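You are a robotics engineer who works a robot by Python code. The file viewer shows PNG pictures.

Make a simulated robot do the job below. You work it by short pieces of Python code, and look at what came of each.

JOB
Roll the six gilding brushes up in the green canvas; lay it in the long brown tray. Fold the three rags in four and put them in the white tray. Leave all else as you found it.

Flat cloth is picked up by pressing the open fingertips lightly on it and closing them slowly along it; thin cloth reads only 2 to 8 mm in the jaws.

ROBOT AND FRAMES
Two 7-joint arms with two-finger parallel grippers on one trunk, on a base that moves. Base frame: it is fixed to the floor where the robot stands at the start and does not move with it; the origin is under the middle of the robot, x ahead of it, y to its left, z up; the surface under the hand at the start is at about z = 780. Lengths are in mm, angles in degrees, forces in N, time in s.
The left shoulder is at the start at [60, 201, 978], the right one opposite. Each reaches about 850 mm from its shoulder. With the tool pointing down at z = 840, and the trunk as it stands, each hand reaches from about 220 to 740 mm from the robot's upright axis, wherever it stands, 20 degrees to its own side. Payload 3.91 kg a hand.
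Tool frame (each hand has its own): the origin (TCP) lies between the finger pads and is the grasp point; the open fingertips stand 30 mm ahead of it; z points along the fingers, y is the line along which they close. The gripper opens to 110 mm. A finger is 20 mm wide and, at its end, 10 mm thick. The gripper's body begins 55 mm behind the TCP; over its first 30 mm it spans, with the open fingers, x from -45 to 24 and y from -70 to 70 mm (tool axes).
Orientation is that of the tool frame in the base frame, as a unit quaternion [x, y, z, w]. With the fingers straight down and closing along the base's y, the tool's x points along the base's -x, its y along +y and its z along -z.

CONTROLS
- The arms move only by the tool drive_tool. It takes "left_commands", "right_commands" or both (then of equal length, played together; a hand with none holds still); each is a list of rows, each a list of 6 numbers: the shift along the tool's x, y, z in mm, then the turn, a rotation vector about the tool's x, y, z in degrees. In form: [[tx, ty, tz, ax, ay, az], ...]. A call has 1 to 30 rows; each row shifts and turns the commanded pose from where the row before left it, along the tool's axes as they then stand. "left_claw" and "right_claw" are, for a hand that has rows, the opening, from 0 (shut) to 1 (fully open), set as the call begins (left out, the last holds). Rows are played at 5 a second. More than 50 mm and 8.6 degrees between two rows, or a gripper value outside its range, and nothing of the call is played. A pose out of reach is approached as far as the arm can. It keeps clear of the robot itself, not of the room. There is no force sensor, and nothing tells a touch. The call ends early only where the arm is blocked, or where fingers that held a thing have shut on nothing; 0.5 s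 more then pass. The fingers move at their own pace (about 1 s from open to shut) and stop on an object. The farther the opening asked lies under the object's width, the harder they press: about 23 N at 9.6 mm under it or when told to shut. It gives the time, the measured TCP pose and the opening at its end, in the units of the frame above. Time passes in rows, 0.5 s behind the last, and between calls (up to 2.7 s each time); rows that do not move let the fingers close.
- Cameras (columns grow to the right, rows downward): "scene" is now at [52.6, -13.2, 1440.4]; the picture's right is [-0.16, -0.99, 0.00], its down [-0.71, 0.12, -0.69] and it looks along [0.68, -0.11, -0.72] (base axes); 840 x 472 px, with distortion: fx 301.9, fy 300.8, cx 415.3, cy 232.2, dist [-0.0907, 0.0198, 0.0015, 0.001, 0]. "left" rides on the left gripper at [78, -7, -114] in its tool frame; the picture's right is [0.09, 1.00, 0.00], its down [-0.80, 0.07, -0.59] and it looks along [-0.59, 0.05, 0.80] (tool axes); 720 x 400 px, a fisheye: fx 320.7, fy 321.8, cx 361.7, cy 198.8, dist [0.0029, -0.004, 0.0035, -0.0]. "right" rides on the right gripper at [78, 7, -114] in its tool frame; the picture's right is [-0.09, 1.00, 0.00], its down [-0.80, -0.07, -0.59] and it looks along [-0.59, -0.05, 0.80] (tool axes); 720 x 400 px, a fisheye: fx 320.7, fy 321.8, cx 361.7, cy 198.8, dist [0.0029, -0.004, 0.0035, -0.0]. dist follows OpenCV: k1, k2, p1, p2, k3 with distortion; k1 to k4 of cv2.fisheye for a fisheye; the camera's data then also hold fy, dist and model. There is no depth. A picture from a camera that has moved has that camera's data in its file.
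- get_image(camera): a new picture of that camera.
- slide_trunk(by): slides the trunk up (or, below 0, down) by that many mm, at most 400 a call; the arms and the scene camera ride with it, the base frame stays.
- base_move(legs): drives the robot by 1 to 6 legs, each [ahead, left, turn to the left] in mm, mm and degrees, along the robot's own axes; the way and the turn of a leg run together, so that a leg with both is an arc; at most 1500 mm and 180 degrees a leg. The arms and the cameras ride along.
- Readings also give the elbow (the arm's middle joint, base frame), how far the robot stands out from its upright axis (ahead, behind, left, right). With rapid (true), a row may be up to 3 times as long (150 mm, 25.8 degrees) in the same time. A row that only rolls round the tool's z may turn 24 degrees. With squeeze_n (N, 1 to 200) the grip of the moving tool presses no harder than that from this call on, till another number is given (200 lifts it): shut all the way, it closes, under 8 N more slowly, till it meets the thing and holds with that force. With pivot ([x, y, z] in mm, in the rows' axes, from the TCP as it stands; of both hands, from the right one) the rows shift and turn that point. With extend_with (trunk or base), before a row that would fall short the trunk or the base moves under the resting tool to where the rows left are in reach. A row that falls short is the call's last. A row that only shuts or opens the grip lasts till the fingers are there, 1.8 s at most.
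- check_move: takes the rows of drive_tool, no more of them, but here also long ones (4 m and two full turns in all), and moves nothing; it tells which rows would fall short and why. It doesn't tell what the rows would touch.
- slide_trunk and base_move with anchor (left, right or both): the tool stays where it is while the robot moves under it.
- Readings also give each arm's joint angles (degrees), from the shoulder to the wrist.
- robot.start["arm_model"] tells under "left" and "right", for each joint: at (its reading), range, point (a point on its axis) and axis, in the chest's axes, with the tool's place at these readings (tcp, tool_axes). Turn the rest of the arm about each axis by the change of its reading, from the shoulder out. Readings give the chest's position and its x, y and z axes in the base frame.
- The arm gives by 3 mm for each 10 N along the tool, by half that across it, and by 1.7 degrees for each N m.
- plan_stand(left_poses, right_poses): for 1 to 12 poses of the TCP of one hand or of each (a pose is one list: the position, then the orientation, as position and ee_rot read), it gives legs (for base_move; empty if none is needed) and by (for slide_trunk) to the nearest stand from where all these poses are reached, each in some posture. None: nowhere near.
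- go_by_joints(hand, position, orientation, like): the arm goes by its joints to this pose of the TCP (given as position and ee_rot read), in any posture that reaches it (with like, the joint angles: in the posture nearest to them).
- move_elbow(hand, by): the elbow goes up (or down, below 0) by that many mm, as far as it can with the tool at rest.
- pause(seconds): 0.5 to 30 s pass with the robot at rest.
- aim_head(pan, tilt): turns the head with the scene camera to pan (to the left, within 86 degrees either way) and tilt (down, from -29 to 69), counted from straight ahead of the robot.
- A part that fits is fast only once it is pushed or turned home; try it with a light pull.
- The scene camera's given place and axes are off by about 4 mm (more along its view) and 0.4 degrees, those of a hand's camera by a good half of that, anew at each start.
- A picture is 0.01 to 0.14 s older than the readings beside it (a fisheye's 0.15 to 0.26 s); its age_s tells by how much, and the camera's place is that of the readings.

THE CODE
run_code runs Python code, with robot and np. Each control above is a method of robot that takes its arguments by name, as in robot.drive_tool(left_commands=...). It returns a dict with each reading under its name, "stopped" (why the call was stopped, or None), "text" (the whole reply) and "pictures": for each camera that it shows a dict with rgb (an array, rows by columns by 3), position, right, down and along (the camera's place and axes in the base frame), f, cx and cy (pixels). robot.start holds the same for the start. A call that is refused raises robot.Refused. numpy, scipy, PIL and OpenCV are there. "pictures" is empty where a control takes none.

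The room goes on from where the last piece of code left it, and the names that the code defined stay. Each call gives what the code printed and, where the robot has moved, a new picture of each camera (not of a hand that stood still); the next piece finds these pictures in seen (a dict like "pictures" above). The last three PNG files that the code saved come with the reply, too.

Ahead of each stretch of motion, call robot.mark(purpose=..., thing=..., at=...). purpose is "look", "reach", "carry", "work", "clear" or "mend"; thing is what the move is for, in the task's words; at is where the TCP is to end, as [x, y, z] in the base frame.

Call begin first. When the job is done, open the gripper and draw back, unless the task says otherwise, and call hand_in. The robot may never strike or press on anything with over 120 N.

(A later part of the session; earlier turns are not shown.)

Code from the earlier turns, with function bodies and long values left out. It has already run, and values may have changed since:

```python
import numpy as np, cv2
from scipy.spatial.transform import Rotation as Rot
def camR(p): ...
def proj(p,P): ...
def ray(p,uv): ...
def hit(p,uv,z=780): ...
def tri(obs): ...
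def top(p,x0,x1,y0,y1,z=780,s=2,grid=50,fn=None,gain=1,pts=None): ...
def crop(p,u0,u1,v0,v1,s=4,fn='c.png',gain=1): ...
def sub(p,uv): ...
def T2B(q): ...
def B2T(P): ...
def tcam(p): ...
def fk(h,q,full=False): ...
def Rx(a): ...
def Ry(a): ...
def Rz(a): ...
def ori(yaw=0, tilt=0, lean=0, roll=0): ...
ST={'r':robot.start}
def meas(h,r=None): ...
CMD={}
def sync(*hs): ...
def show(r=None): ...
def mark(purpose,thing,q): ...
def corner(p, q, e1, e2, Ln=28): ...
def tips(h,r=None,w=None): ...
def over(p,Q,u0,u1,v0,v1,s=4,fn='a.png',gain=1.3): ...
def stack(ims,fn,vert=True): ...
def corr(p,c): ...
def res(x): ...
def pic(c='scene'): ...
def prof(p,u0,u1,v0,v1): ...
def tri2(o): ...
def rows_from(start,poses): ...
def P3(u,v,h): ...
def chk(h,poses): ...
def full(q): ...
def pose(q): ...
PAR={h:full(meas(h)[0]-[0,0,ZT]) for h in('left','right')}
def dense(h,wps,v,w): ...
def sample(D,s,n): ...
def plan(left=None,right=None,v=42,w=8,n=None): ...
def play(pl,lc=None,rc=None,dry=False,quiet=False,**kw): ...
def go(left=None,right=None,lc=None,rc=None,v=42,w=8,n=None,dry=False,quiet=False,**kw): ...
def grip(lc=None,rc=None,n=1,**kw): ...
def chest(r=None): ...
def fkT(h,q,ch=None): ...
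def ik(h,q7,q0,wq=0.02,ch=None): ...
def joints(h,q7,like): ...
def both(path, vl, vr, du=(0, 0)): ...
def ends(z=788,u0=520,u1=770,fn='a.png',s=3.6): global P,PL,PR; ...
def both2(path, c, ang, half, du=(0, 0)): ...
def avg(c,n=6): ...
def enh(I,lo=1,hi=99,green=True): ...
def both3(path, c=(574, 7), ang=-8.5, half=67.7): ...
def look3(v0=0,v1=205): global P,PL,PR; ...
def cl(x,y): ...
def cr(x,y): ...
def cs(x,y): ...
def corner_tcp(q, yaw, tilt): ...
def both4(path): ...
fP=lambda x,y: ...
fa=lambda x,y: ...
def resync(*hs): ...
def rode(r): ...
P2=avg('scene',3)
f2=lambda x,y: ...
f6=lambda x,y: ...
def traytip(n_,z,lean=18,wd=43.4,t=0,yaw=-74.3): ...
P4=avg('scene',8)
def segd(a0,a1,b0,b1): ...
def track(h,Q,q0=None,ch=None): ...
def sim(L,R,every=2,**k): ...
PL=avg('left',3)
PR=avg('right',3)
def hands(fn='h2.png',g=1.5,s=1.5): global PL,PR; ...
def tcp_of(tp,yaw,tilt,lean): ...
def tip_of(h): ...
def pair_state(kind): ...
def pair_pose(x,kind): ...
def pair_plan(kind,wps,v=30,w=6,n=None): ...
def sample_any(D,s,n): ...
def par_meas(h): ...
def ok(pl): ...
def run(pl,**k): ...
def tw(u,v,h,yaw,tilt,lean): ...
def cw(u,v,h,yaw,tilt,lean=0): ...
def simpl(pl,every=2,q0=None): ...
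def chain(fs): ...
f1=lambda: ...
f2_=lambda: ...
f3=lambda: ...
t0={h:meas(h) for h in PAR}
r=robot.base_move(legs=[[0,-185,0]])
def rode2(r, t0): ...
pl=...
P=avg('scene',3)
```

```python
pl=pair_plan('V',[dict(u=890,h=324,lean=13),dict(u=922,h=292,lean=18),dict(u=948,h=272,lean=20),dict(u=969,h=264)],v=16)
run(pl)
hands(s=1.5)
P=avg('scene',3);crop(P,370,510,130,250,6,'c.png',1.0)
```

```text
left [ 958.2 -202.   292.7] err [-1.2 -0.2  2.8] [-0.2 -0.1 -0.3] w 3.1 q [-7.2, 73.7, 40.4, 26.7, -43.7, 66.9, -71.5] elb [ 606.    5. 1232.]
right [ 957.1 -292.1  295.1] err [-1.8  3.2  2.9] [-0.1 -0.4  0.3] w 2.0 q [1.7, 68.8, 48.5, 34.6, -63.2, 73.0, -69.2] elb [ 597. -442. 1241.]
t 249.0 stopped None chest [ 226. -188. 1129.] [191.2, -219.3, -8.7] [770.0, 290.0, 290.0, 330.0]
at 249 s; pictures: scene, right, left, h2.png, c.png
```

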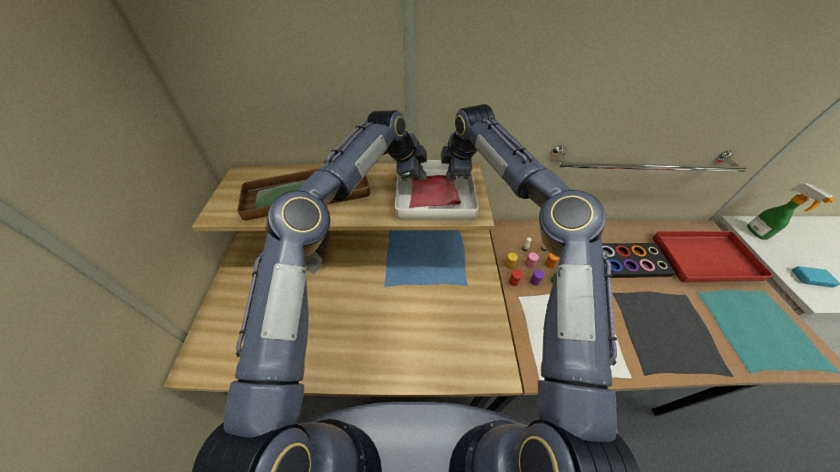

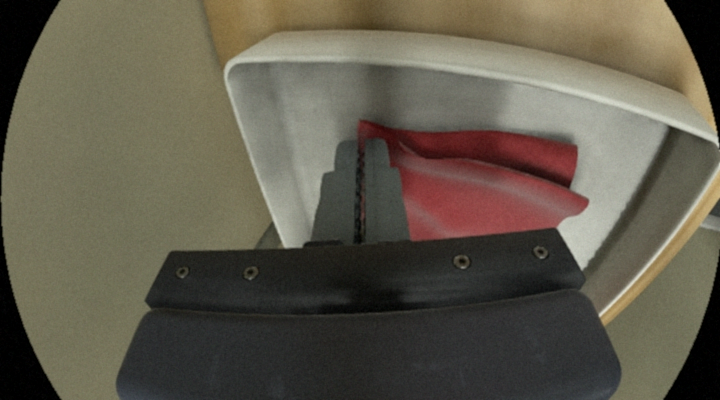

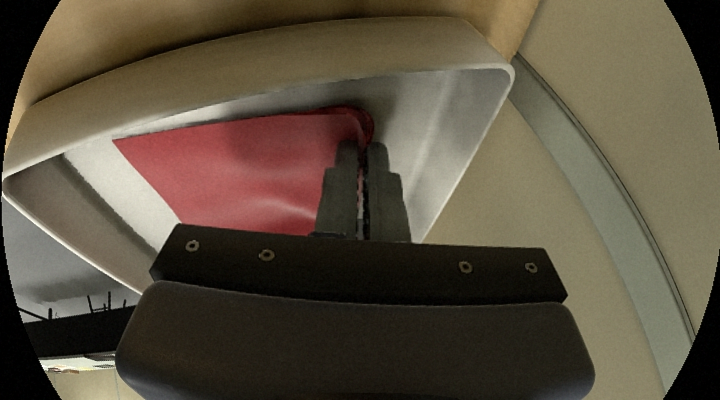

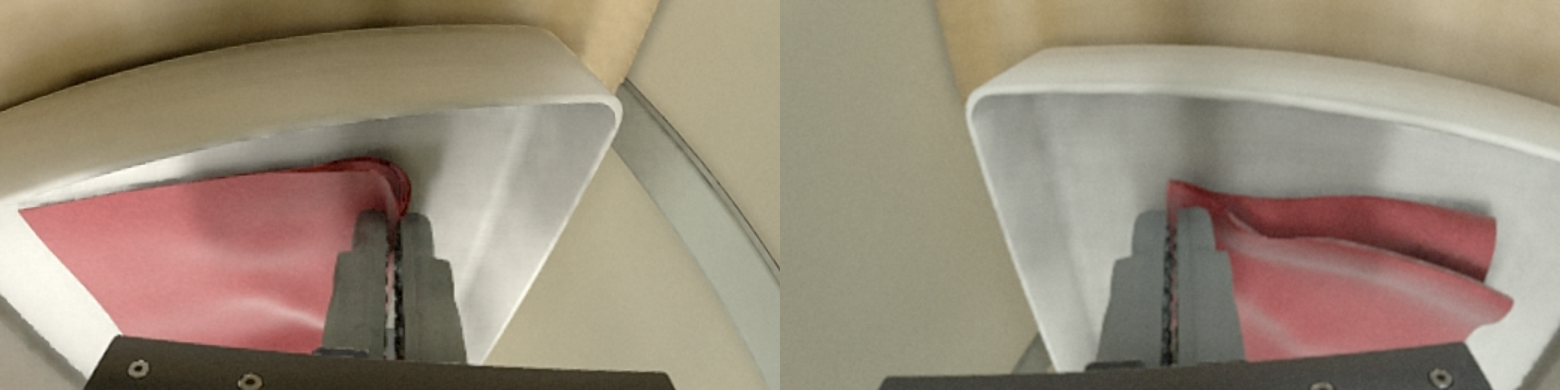

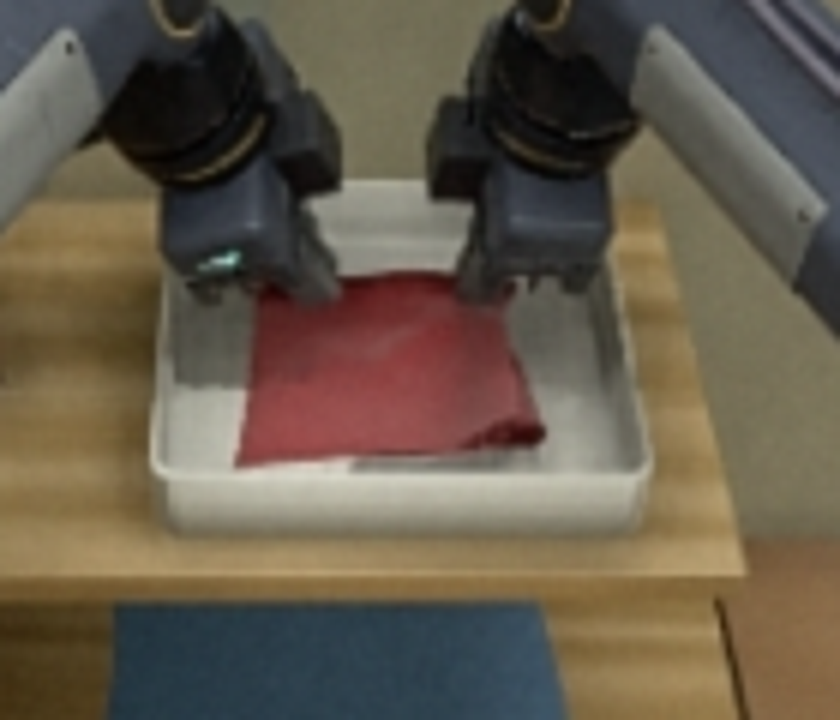

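```python
mark('clear','red rag',(900,-250,370))
run(pair_plan('V',[dict(u=971,h=265)],n=2),lc=20,rc=20,quiet=True)
run(pair_plan('V',[dict(u=984,h=270,lean=23),dict(u=984,h=292,lean=26),dict(u=930,h=345,lean=24,s=50)],v=20))
hands(s=1.5)
P=avg('scene',3);crop(P,370,510,130,250,6,'c.png',1.0)
```

```text
left [ 917.3 -190.1  372.3] err [-1.3  0.8  2.1] [ 0.2 -0.1  0.2] w 20.1 q [-3.7, 59.0, 42.1, 45.6, -45.6, 63.8, -62.7] elb [ 573.   54. 1298.]
right [ 916.3 -303.5  375.3] err [-1.6  2.8  2.9] [-0.3 -0.4  0.2] w 20.1 q [5.8, 55.8, 51.2, 49.6, -62.2, 73.2, -62.9] elb [ 560. -482. 1297.]
t 252.7 stopped None chest [ 227. -188. 1128.] [191.2, -219.3, -8.7] [730.0, 290.0, 320.0, 370.0]
at 253 s; pictures: scene, right, left, h2.png, c.png
```

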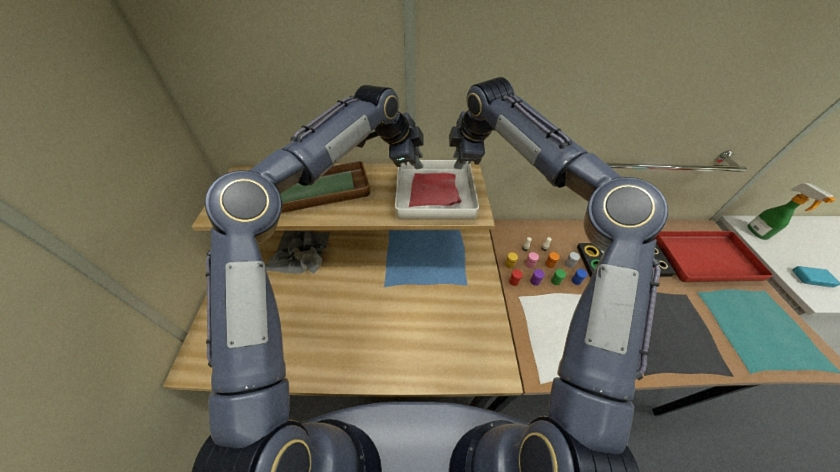

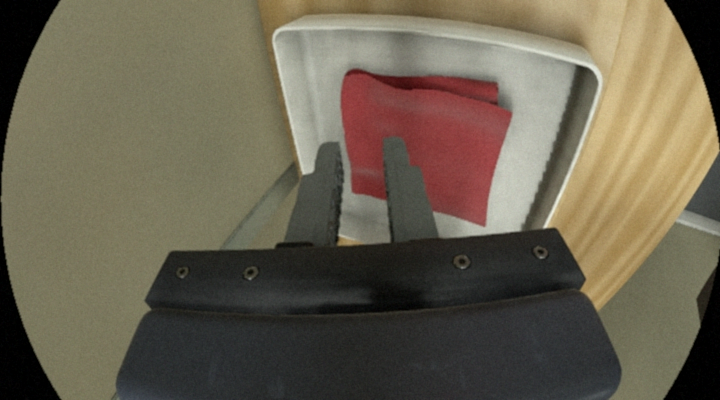

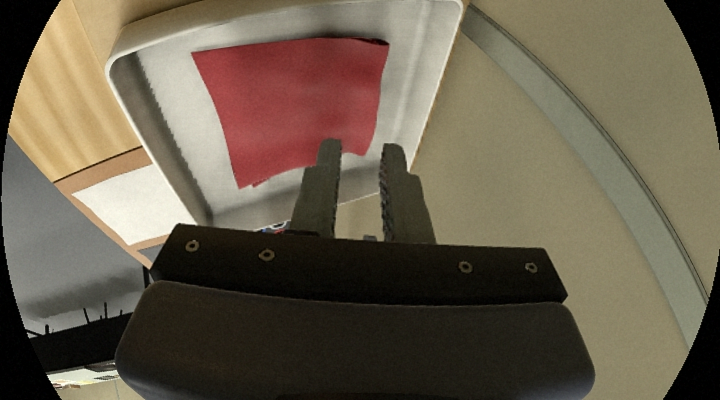

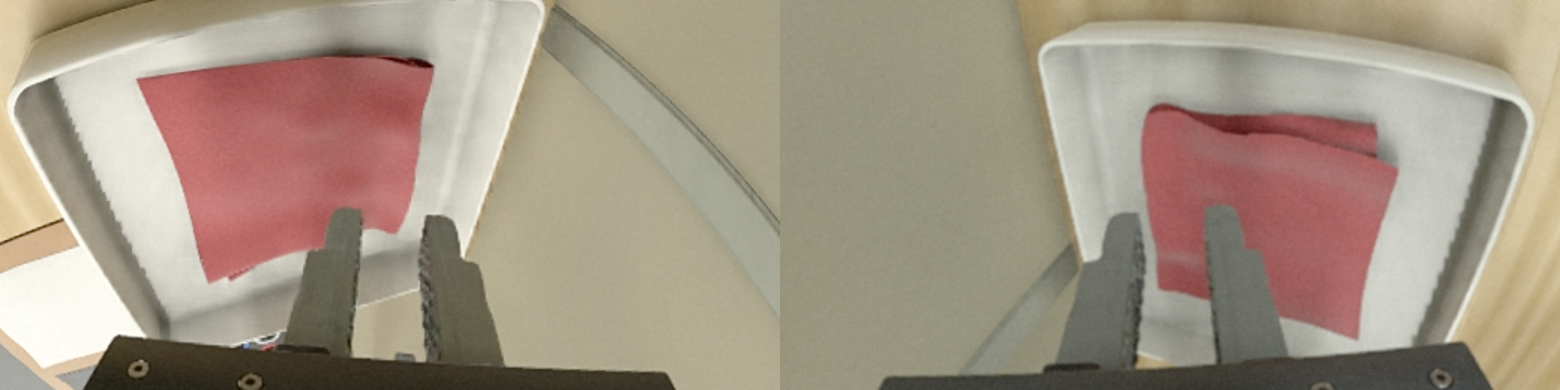

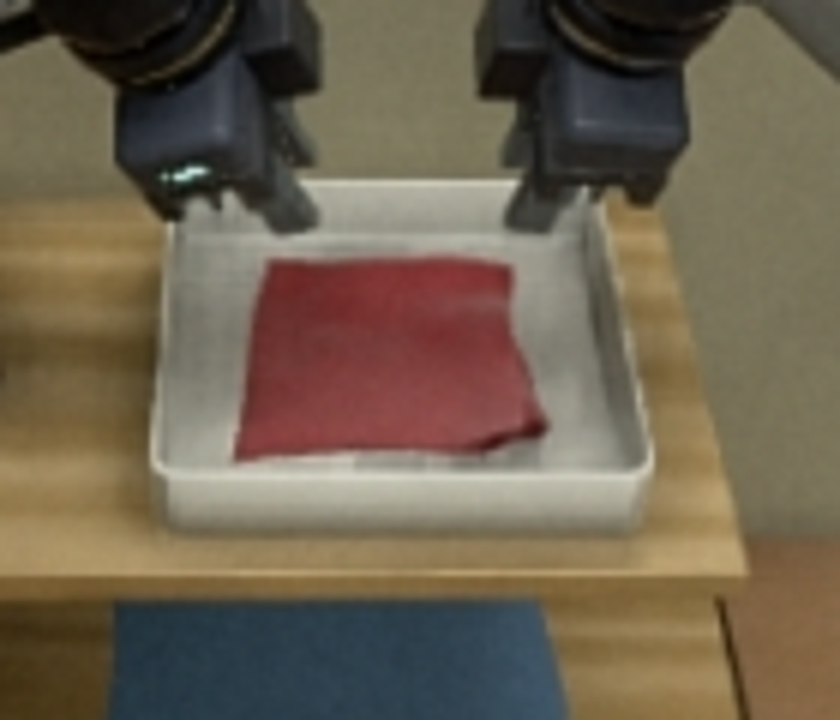

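```python
print('F1 corner',tri([(PR,(511,111)),(PL,(240,188))]),'open corner',tri([(PR,(486,226)),(PL,(191,52))]),'far open',tri([(PR,(353,193)),(PL,(388,45))]))
Pa=P2
stack([top(PR,800,1030,-360,-130,z=1035,s=2.4,grid=50,gain=1.2),top(P,730,1000,-380,-60,z=781,s=2.05,grid=50,gain=1.4)],'g.png',vert=False)
def lw(u,v,h,yaw,tilt,lean=0):
    # fingertips' centre over (u,v), their lowest edge at height h
    R=ori(yaw,tilt,lean);p=np.array([u,v,0.])-30*R[:,2];p[2]+=h+9.4*abs(R[2,0]);return (*p,yaw,tilt,lean)
L=[(780,-160,372,-70,20,14),(690,-175,270,-35,18,4),(715,-210,140,-6,21,0),lw(778,-221,50,0,22)]
R=[(790,-345,375,70,8,-14),(680,-400,290,35,8,-4),(660,-405,190,8,10,0),(665,-400,150,0,10,0)]
pl=plan(L,R);simpl(pl,3);print(ok(pl))
```

```text
F1 corner (array([ 857.36989502, -301.20044663, 1052.73664094]), [array([1.4, 0.4]), array([ 1. , -0.3])]) open corner (array([ 853.01363302, -173.80237651, 1035.74280653]), [array([0.9, 0.4]), array([ 1.4, -0.4])]) far open (array([ 980.48661858, -188.49650902, 1049.86833967]), [array([ 0.9, -0.1]), array([1.3, 0.2])])
0 l q[-2, 56, 41, 52, -45, 62, -58] e0 elb[565, 67, 1311] wr[820, -112, 1327] r q[8, 53, 51, 54, -61, 74, -58] e0 elb[553, -495, 1304] wr[819, -337, 1341] gap 127
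3 l q[0, 38, 38, 81, -42, 58, -29] e0 elb[493, 105, 1379] wr[716, -109, 1338] r q[16, 39, 51, 77, -54, 75, -36] e0 elb[489, -536, 1353] wr[741, -352, 1351] gap 182
6 l q[-6, 32, 31, 98, -43, 52, 4] e0 elb[463, 94, 1404] wr[650, -132, 1299] r q[25, 29, 50, 93, -47, 70, -18] e0 elb[430, -557, 1383] wr[683, -382, 1327] gap 213
9 l q[-15, 38, 19, 105, -52, 42, 38] e0 elb[486, 54, 1397] wr[630, -158, 1220] r q[30, 25, 45, 106, -45, 59, 1] e0 elb[407, -563, 1391] wr[648, -405, 1270] gap 223
12 l q[-27, 53, 2, 101, -64, 29, 76] e0 elb[527, -36, 1360] wr[640, -199, 1119] r q[28, 28, 36, 114, -52, 46, 26] e0 elb[424, -564, 1381] wr[628, -412, 1200] gap 201
15 l q[-26, 67, -2, 87, -64, 28, 81] e0 elb[565, -75, 1297] wr[690, -221, 1051] r q[21, 37, 25, 116, -66, 38, 53] e0 elb[474, -552, 1356] wr[629, -400, 1132] gap 185
True
at 253 s; pictures: scene, g.png
```

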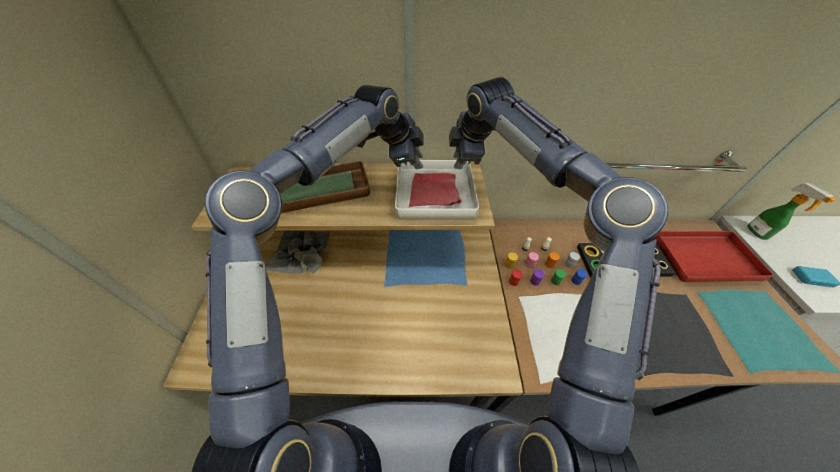

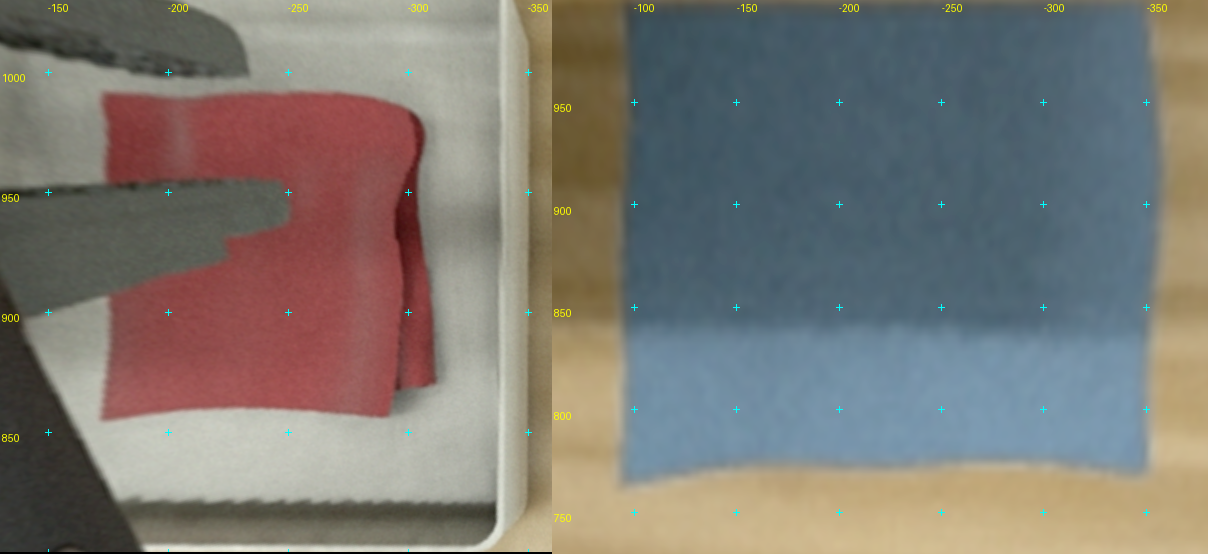

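```python
mark('reach','blue rag',(776,-222,31))
run(pl,lc=32,rc=32,squeeze_n=13)
PL=avg('left',3);PR=avg('right',2)
top(PL,700,900,-380,-60,z=781,s=3,grid=20,gain=1.3,fn='g.png')
```

```text
left [ 766.6 -221.    82. ] err [-0.1  0.   0.7] [-0.  -0.3 -0. ] w 32.0 q [-26.1, 67.2, -1.1, 87.2, -66.2, 28.4, 82.5] elb [ 564.  -72. 1299.]
right [ 665.7 -398.   151.8] err [0.7 2.  1.8] [-0.  -0.2  0. ] w 32.0 q [21.2, 37.2, 25.8, 116.0, -67.0, 38.1, 53.9] elb [ 472. -552. 1356.]
t 257.3 stopped None chest [ 226. -189. 1129.] [191.2, -219.3, -8.7] [560.0, 290.0, 290.0, 440.0]
at 257 s; pictures: scene, right, left, g.png
```

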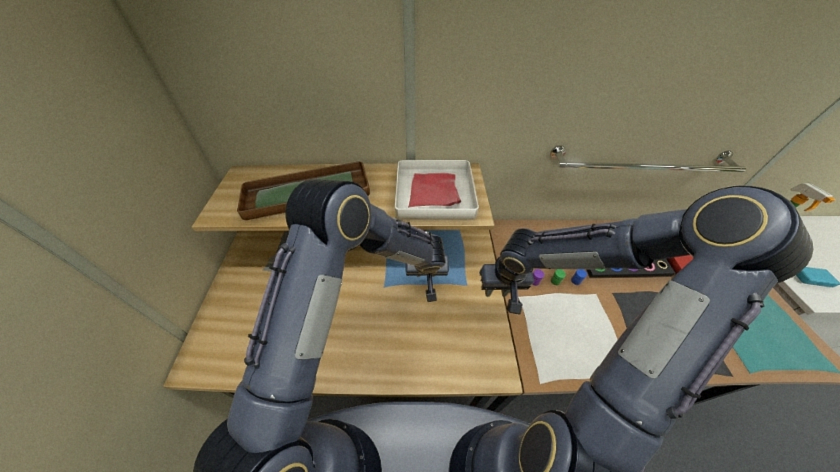

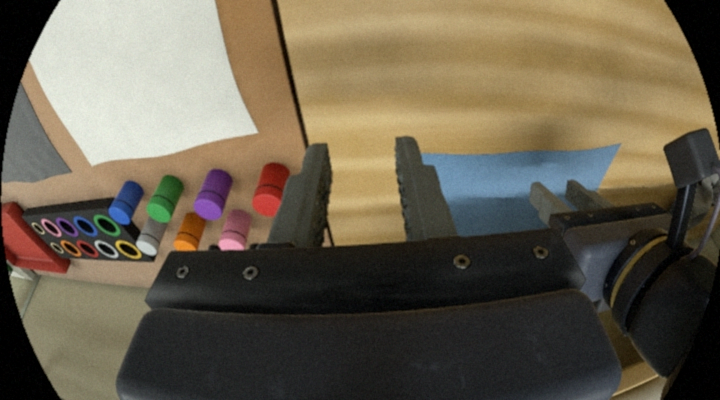

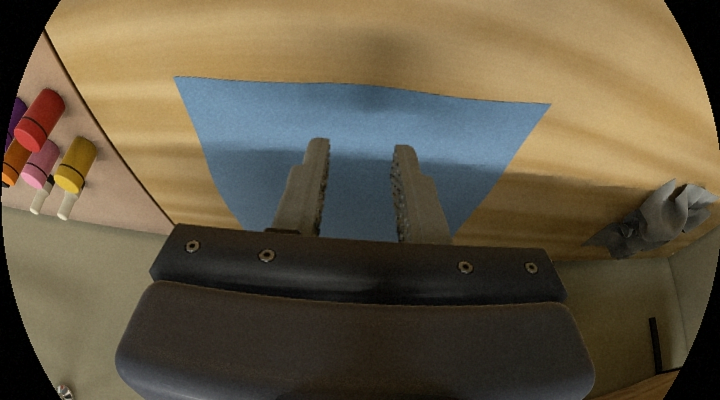

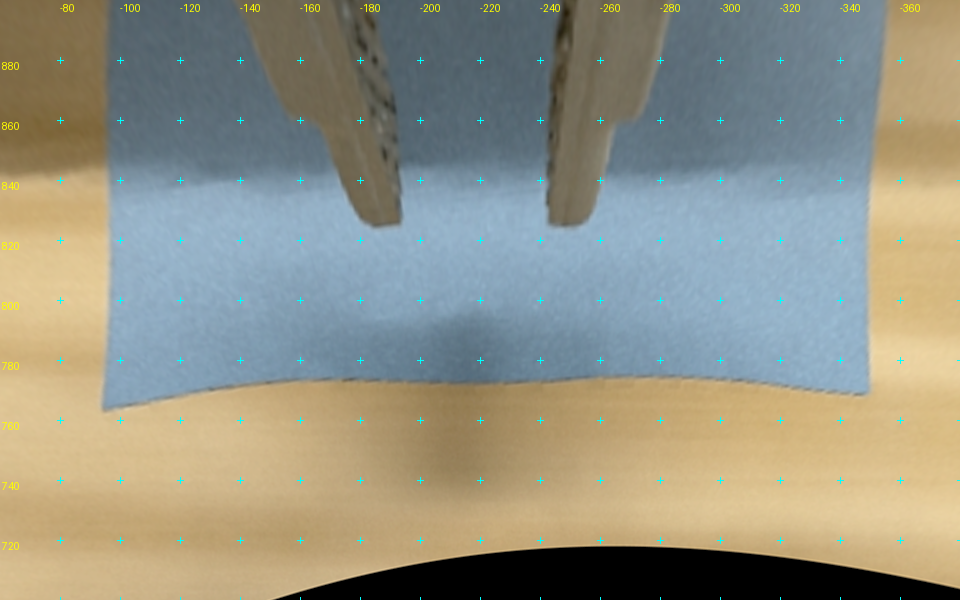

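```python
run(plan([lw(790,-222,20,0,22),lw(790,-222,-1.8,0,22)],None,v=16))
mark('carry','blue rag',(514,-222,29))
pL=plan([lw(720,-222,-1.7,0,16),lw(640,-222,-1.5,0,8),lw(560,-222,-1.2,0,0),lw(514,-222,-1.4,0,-3)],None,v=24)['left']
N=len(pL);pR=plan(None,[lw(725,-330,85,0,12),lw(742,-228,55,0,12)],v=40)['right'];M=len(pR);print(N,M)
k=N+3-M
pl=dict(left=np.vstack([pL,np.tile(pL[-1],(3,1))]),right=np.vstack([np.tile(PAR['right'],(k,1)),pR]))
run(pl)
PL=avg('left',3);PR=avg('right',3)
stack([top(PL,460,620,-380,-60,z=781,s=3,grid=20,gain=1.3),top(PR,640,800,-380,-60,z=781,s=3,grid=20,gain=1.3)],'g.png')
```

```text
left [ 779.2 -222.4   32.4] err [ 0.4 -0.4  2.9] [-0.  -0.4 -0. ] w 32.0 q [-25.5, 74.9, -4.0, 81.6, -67.9, 24.7, 84.3] elb [ 578.  -90. 1260.]
right [ 664.9 -398.6  152. ] err [-0.1  1.4  2. ] [-0.  -0.2  0. ] w 32.0 q [21.3, 37.1, 25.8, 116.2, -67.0, 38.0, 53.9] elb [ 472. -552. 1357.]
t 258.8 stopped None chest [ 226. -189. 1129.] [191.2, -219.3, -8.7] [580.0, 290.0, 290.0, 440.0]
13 7
left [ 516.1 -222.1   31.3] err [ 0.6 -0.1  2.2] [ 0.  -0.5  0.2] w 32.0 q [-32.6, 68.0, 4.8, 114.5, -60.4, 22.4, 96.5] elb [ 548. -104. 1305.]
right [ 735.8 -226.    87.6] err [0.1 2.  1.3] [-0.3 -0.2 -0. ] w 32.0 q [-2.6, 63.0, 22.4, 93.9, -74.1, 44.1, 73.7] elb [ 583. -431. 1277.]
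t 262.9 stopped None chest [ 226. -188. 1128.] [191.2, -219.3, -8.7] [540.0, 290.0, 300.0, 310.0]
at 263 s; pictures: scene, right, left, g.png
```

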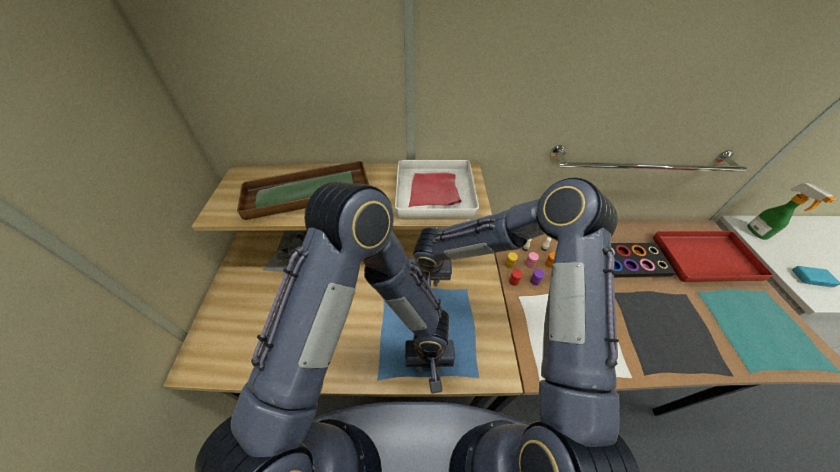

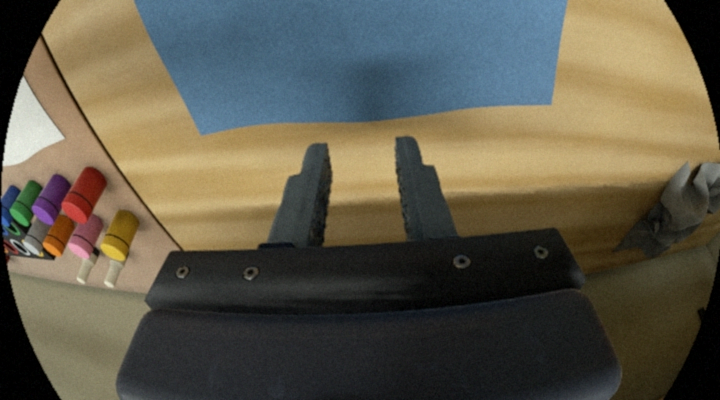

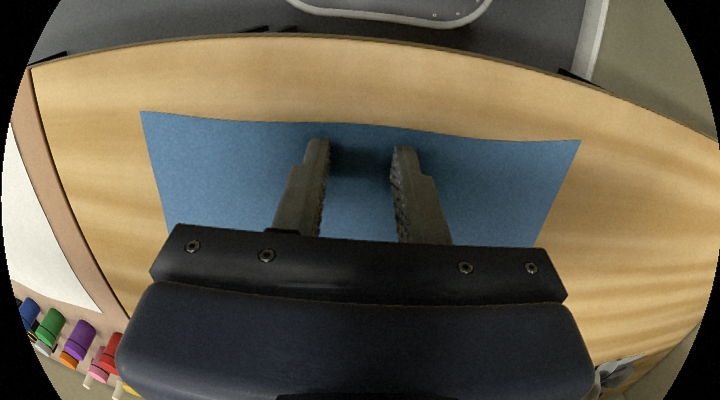

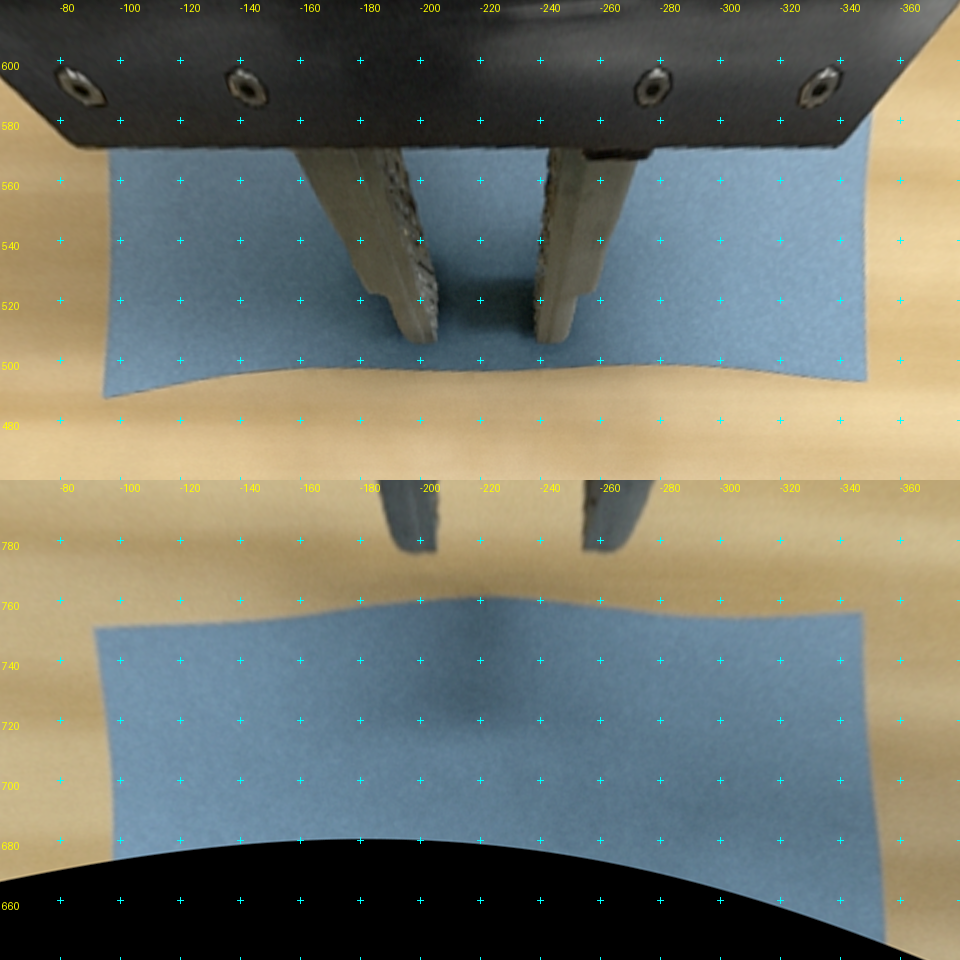

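```python
mark('reach','blue rag',(740,-222,29))
run(plan(None,[lw(746,-222.3,-2.2,0,12)],v=18))
grip(lc=0,rc=0,squeeze_n=7)
print(pair_state('U').round(1))
pl=pair_plan('U',[dict(v=-230,h=60,dh=0),dict(v=-250,h=122),dict(v=-240,h=134,lean=-2),dict(v=-208,h=114,lean=-7),dict(v=-168,h=84,lean=-13),dict(v=-125,h=47,lean=-20),dict(v=-88,h=17,lean=-25),dict(v=-68,h=10,lean=-26)],v=22)
simpl(pl,3);print(ok(pl))
hands()
```

```text
left [ 516.  -222.    31.3] err [ 0.4 -0.   2.2] [ 0.  -0.6  0.1] w 32.0 q [-32.6, 68.0, 4.8, 114.4, -60.4, 22.4, 96.5] elb [ 548. -104. 1304.]
right [ 740.2 -220.8   33. ] err [0.4 1.5 3.9] [-0.2 -0.3 -0. ] w 32.0 q [-3.6, 70.4, 18.1, 89.9, -78.4, 39.3, 77.0] elb [ 600. -411. 1241.]
t 264.3 stopped None chest [ 225. -188. 1128.] [191.2, -219.3, -8.7] [550.0, 290.0, 300.0, 290.0]
left [ 515.9 -222.    31.3] err [ 0.3 -0.   2.2] [-0.1 -0.5  0.2] w 2.2 q [-32.6, 68.0, 4.7, 114.5, -60.3, 22.2, 96.5] elb [ 548. -104. 1305.]
right [ 740.3 -220.1   33. ] err [0.5 2.2 3.9] [ 0.1 -0.2  0.4] w 2.4 q [-3.4, 70.4, 18.2, 89.9, -78.2, 39.1, 76.5] elb [ 600. -412. 1241.]
t 267.4 stopped None chest [ 225. -188. 1128.] [191.2, -219.3, -8.7] [550.0, 290.0, 300.0, 290.0]
[ 6.300e+02 -2.222e+02 -6.000e-01  1.799e+02  1.160e+02  0.000e+00
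 -3.000e+00  1.200e+01 -3.000e-01 -1.799e+02 -1.799e+02]
0 l q[-31, 67, 7, 114, -59, 24, 94] e0 elb[551, -94, 1307] wr[526, -223, 1024] r q[-3, 70, 19, 90, -77, 40, 76] e0 elb[599, -416, 1244] wr[697, -223, 1020] gap 158
3 l q[-29, 58, 14, 116, -52, 34, 89] e0 elb[537, -58, 1342] wr[526, -232, 1082] r q[-2, 62, 23, 93, -72, 44, 71] e0 elb[580, -438, 1281] wr[697, -232, 1078] gap 157
6 l q[-28, 51, 22, 114, -44, 43, 84] e0 elb[518, -32, 1369] wr[526, -246, 1142] r q[0, 54, 27, 95, -66, 50, 65] e0 elb[555, -461, 1314] wr[697, -247, 1137] gap 151
9 l q[-18, 47, 18, 125, -51, 28, 81] e0 elb[518, 19, 1372] wr[526, -165, 1120] r q[-11, 62, 24, 87, -68, 58, 71] e0 elb[577, -392, 1294] wr[697, -166, 1115] gap 157
12 l q[-10, 48, 8, 132, -62, 11, 78] e0 elb[530, 47, 1357] wr[526, -89, 1077] r q[-20, 74, 21, 76, -68, 65, 73] e0 elb[589, -321, 1254] wr[697, -91, 1072] gap 159
15 l q[-1, 52, -3, 132, -71, -5, 70] e0 elb[552, 78, 1324] wr[526, -17, 1028] r q[-27, 87, 19, 59, -68, 73, 71] e0 elb[583, -251, 1198] wr[697, -19, 1023] gap 156
18 l q[11, 54, -4, 130, -91, -8, 77] e0 elb[553, 130, 1297] wr[526, 35, 1001] r q[-33, 97, 20, 42, -66, 79, 66] e0 elb[564, -204, 1150] wr[697, 33, 997] gap 153
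True
at 267 s; pictures: scene, right, left, h2.png
```

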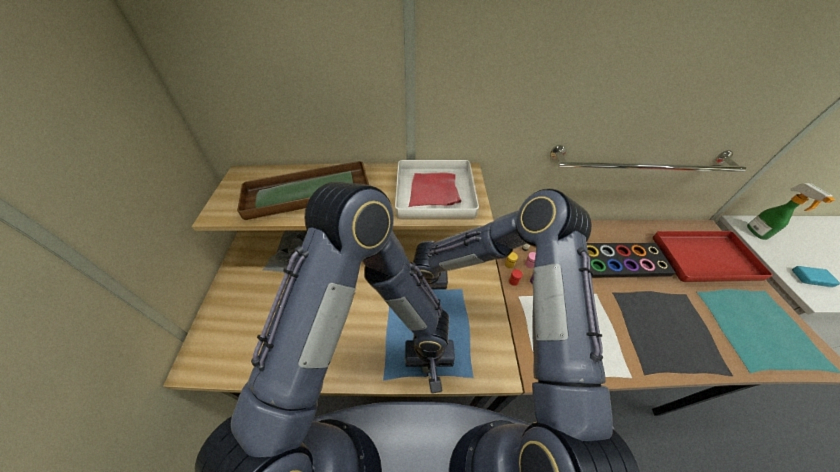

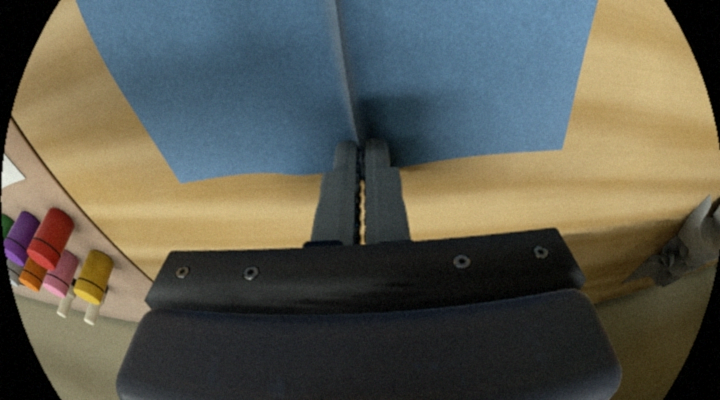

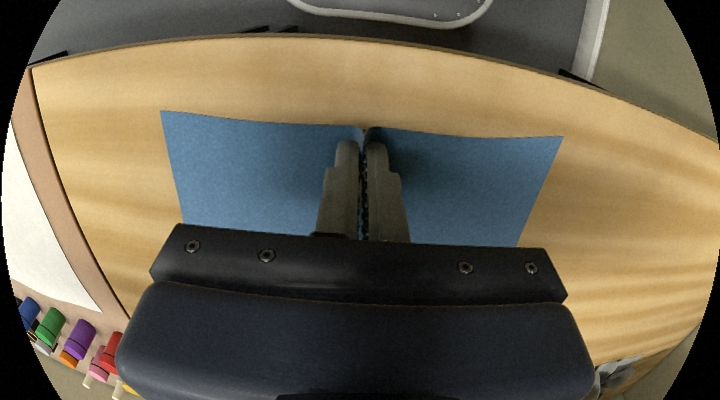

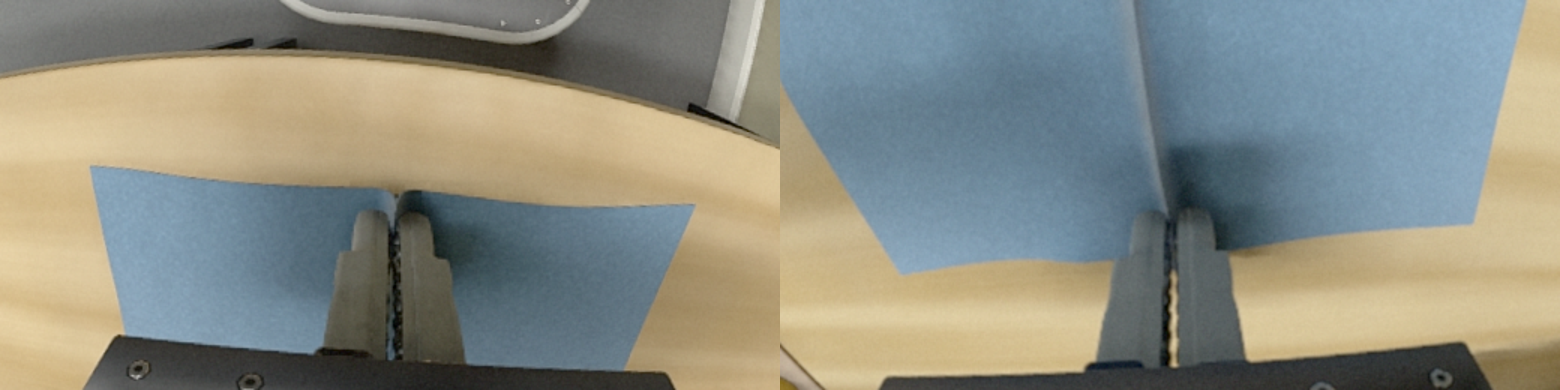

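```python
pl=pair_plan('U',[dict(v=-240,h=60,dh=0),dict(v=-280,h=122),dict(v=-272,h=134,lean=0),dict(v=-240,h=114,lean=-3),dict(v=-200,h=84,lean=-7),dict(v=-157,h=47,lean=-11),dict(v=-120,h=17,lean=-15),dict(v=-102,h=9,lean=-16)],v=22)
simpl(pl,3);print(ok(pl))
```

```text
0 l q[-31, 67, 7, 114, -59, 25, 94] e0 elb[551, -94, 1307] wr[526, -224, 1024] r q[-3, 69, 19, 90, -77, 40, 76] e0 elb[599, -417, 1244] wr[697, -224, 1020] gap 158
3 l q[-30, 60, 15, 114, -51, 34, 89] e0 elb[538, -66, 1338] wr[526, -243, 1081] r q[-1, 61, 22, 94, -72, 44, 70] e0 elb[578, -445, 1282] wr[697, -243, 1076] gap 156
6 l q[-31, 56, 22, 109, -44, 45, 86] e0 elb[524, -61, 1355] wr[526, -279, 1132] r q[4, 52, 26, 98, -67, 47, 62] e0 elb[549, -481, 1314] wr[697, -280, 1127] gap 149
9 l q[-25, 51, 20, 118, -47, 37, 85] e0 elb[523, -22, 1365] wr[526, -222, 1126] r q[-4, 57, 25, 93, -68, 51, 68] e0 elb[566, -438, 1305] wr[697, -223, 1121] gap 154
12 l q[-20, 51, 11, 126, -57, 21, 85] e0 elb[532, -1, 1358] wr[526, -154, 1086] r q[-12, 67, 22, 85, -70, 55, 73] e0 elb[588, -376, 1273] wr[697, -155, 1081] gap 159
15 l q[-21, 55, -7, 130, -67, 1, 85] e0 elb[542, -16, 1345] wr[526, -89, 1042] r q[-19, 78, 20, 74, -70, 60, 75] e0 elb[596, -314, 1230] wr[697, -90, 1037] gap 158
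18 l q[-19, 59, -18, 131, -68, -12, 76] e0 elb[558, -17, 1324] wr[526, -37, 1015] r q[-24, 87, 20, 62, -69, 65, 73] e0 elb[591, -268, 1193] wr[697, -39, 1010] gap 152
True
at 267 s; pictures: scene
```

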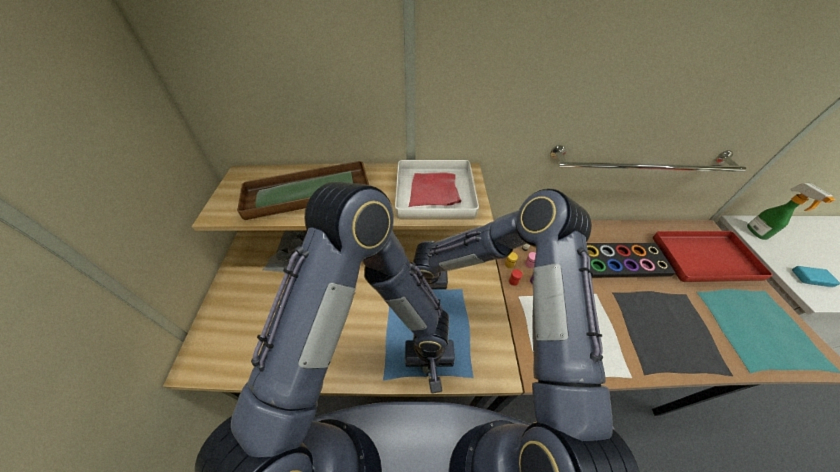

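```python
pl=pair_plan('U',[dict(v=-205,h=55,dh=0),dict(v=-158,h=118),dict(v=-160,h=134,lean=2),dict(v=-192,h=114,lean=7),dict(v=-232,h=84,lean=13),dict(v=-275,h=47,lean=20),dict(v=-312,h=17,lean=25),dict(v=-328,h=10,lean=26)],v=22)
simpl(pl,3)
mark('work','blue rag',(630,-341,37))
run(pl,squeeze_n=13)
hands()
```

```text
0 l q[-31, 67, 6, 115, -59, 24, 94] e0 elb[551, -92, 1308] wr[526, -220, 1024] r q[-3, 70, 19, 90, -77, 40, 76] e0 elb[599, -415, 1244] wr[697, -220, 1020] gap 158
3 l q[-26, 56, 12, 120, -54, 31, 88] e0 elb[535, -40, 1349] wr[526, -198, 1080] r q[-6, 65, 23, 90, -71, 46, 73] e0 elb[587, -413, 1273] wr[697, -199, 1075] gap 158
6 l q[-19, 44, 16, 126, -49, 36, 80] e0 elb[506, 23, 1383] wr[526, -158, 1129] r q[-10, 63, 27, 86, -66, 53, 71] e0 elb[579, -395, 1290] wr[697, -158, 1124] gap 157
9 l q[-28, 51, 17, 117, -46, 46, 84] e0 elb[516, -33, 1370] wr[526, -225, 1125] r q[0, 59, 29, 93, -66, 44, 68] e0 elb[570, -451, 1294] wr[697, -225, 1120] gap 155
12 l q[-37, 65, 15, 104, -45, 53, 88] e0 elb[529, -110, 1326] wr[526, -303, 1082] r q[12, 59, 29, 98, -68, 33, 62] e0 elb[565, -507, 1271] wr[697, -302, 1077] gap 153
15 l q[-43, 78, 15, 88, -42, 62, 88] e0 elb[526, -176, 1270] wr[526, -377, 1032] r q[26, 63, 32, 98, -67, 26, 49] e0 elb[553, -568, 1226] wr[697, -376, 1027] gap 149
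18 l q[-47, 88, 15, 74, -40, 70, 87] e0 elb[515, -215, 1226] wr[526, -431, 1001] r q[37, 67, 37, 96, -64, 26, 36] e0 elb[530, -613, 1186] wr[697, -429, 997] gap 142
left [ 515.5 -341.    37.4] err [-0.1  0.   0.5] [-0.2 -0.1  0.2] w 2.0 q [-46.5, 87.1, 15.3, 74.5, -40.9, 69.6, 87.5] elb [ 515. -213. 1228.]
right [ 740.5 -339.5   38.4] err [0.7 1.5 2. ] [-0.1 -0.3  0.4] w 2.0 q [36.4, 66.6, 36.5, 96.3, -64.3, 25.8, 36.9] elb [ 531. -610. 1191.]
t 272.3 stopped None chest [ 226. -190. 1128.] [191.2, -219.3, -8.7] [550.0, 290.0, 300.0, 500.0]
at 272 s; pictures: scene, right, left, h2.png
```

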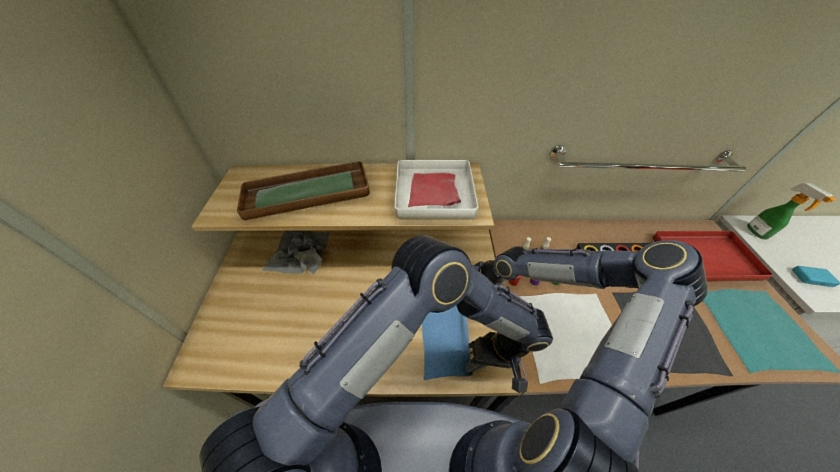

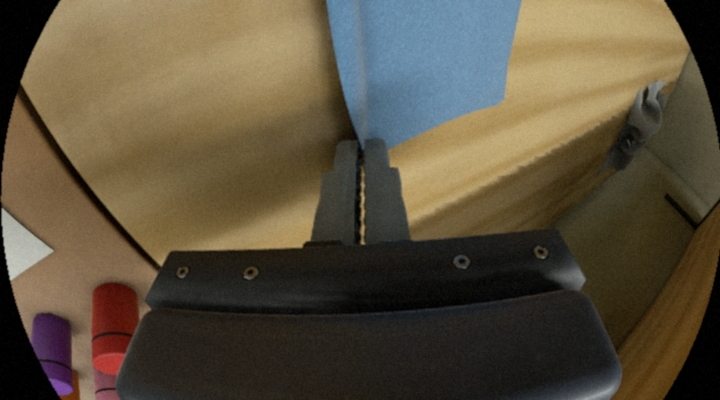

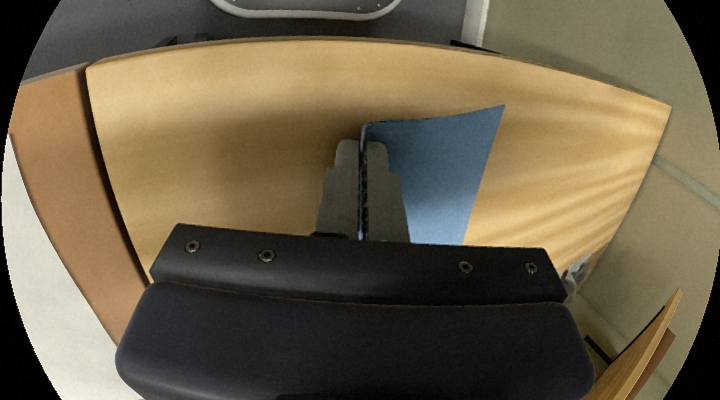

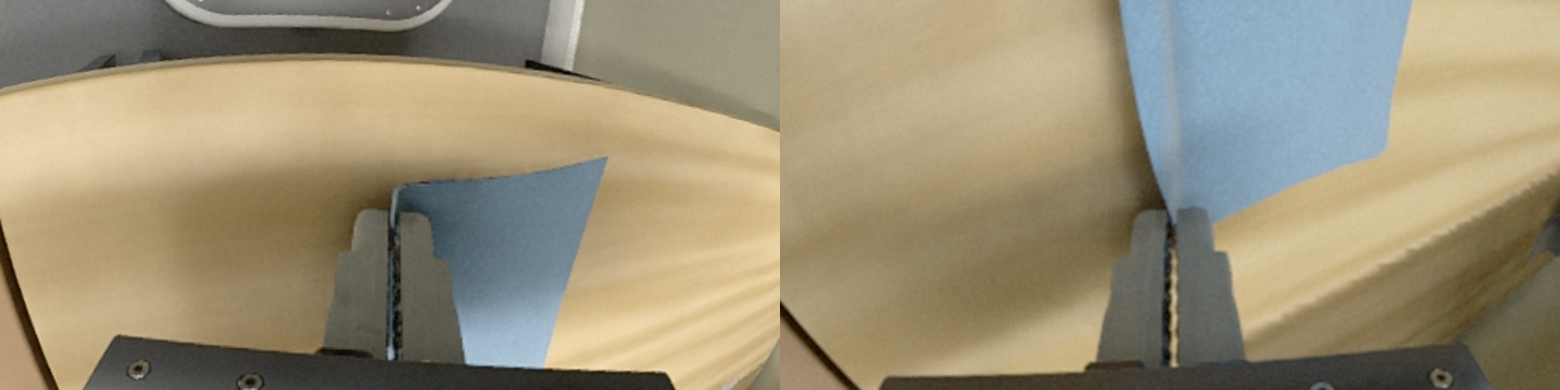

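```python
mark('clear','blue rag',(560,-280,100))
run(pair_plan('U',[dict(v=-331,h=12)],n=2),lc=18,rc=18,quiet=True)
L=[tw(514,-349,22,0,-3,24),tw(528,-325,62,-10,2,12),tw(548,-275,72,-25,6,4)]
R=[tw(745,-349,22,0,12,24),tw(730,-362,62,8,11,14),tw(712,-368,72,20,10,6)]
run(plan(L,R,v=22))
PL=avg('left',2);PR=avg('right',2);P=avg('scene',3)
stack([top(PL,460,790,-400,-170,z=784,s=2.2,grid=20,gain=1.3),top(PR,460,790,-400,-170,z=784,s=2.2,grid=20,gain=1.3),top(P,460,790,-400,-170,z=784,s=2.2,grid=20,gain=1.3)],'g.png',vert=False)
```

```text
left [ 543.9 -274.8  102.4] err [-0.4  0.7  0.6] [-0.2 -0.1 -0. ] w 18.0 q [-35.3, 61.5, 14.7, 109.9, -62.9, 37.7, 77.3] elb [ 526.  -94. 1339.]
right [ 708.5 -371.7  103.4] err [0.4 1.  2. ] [-0.3 -0.   0.1] w 18.0 q [30.3, 53.1, 36.5, 104.1, -68.7, 41.7, 28.7] elb [ 514. -588. 1273.]
t 275.7 stopped None chest [ 226. -189. 1129.] [191.2, -219.3, -8.7] [530.0, 290.0, 300.0, 480.0]
at 276 s; pictures: scene, right, left, g.png
```

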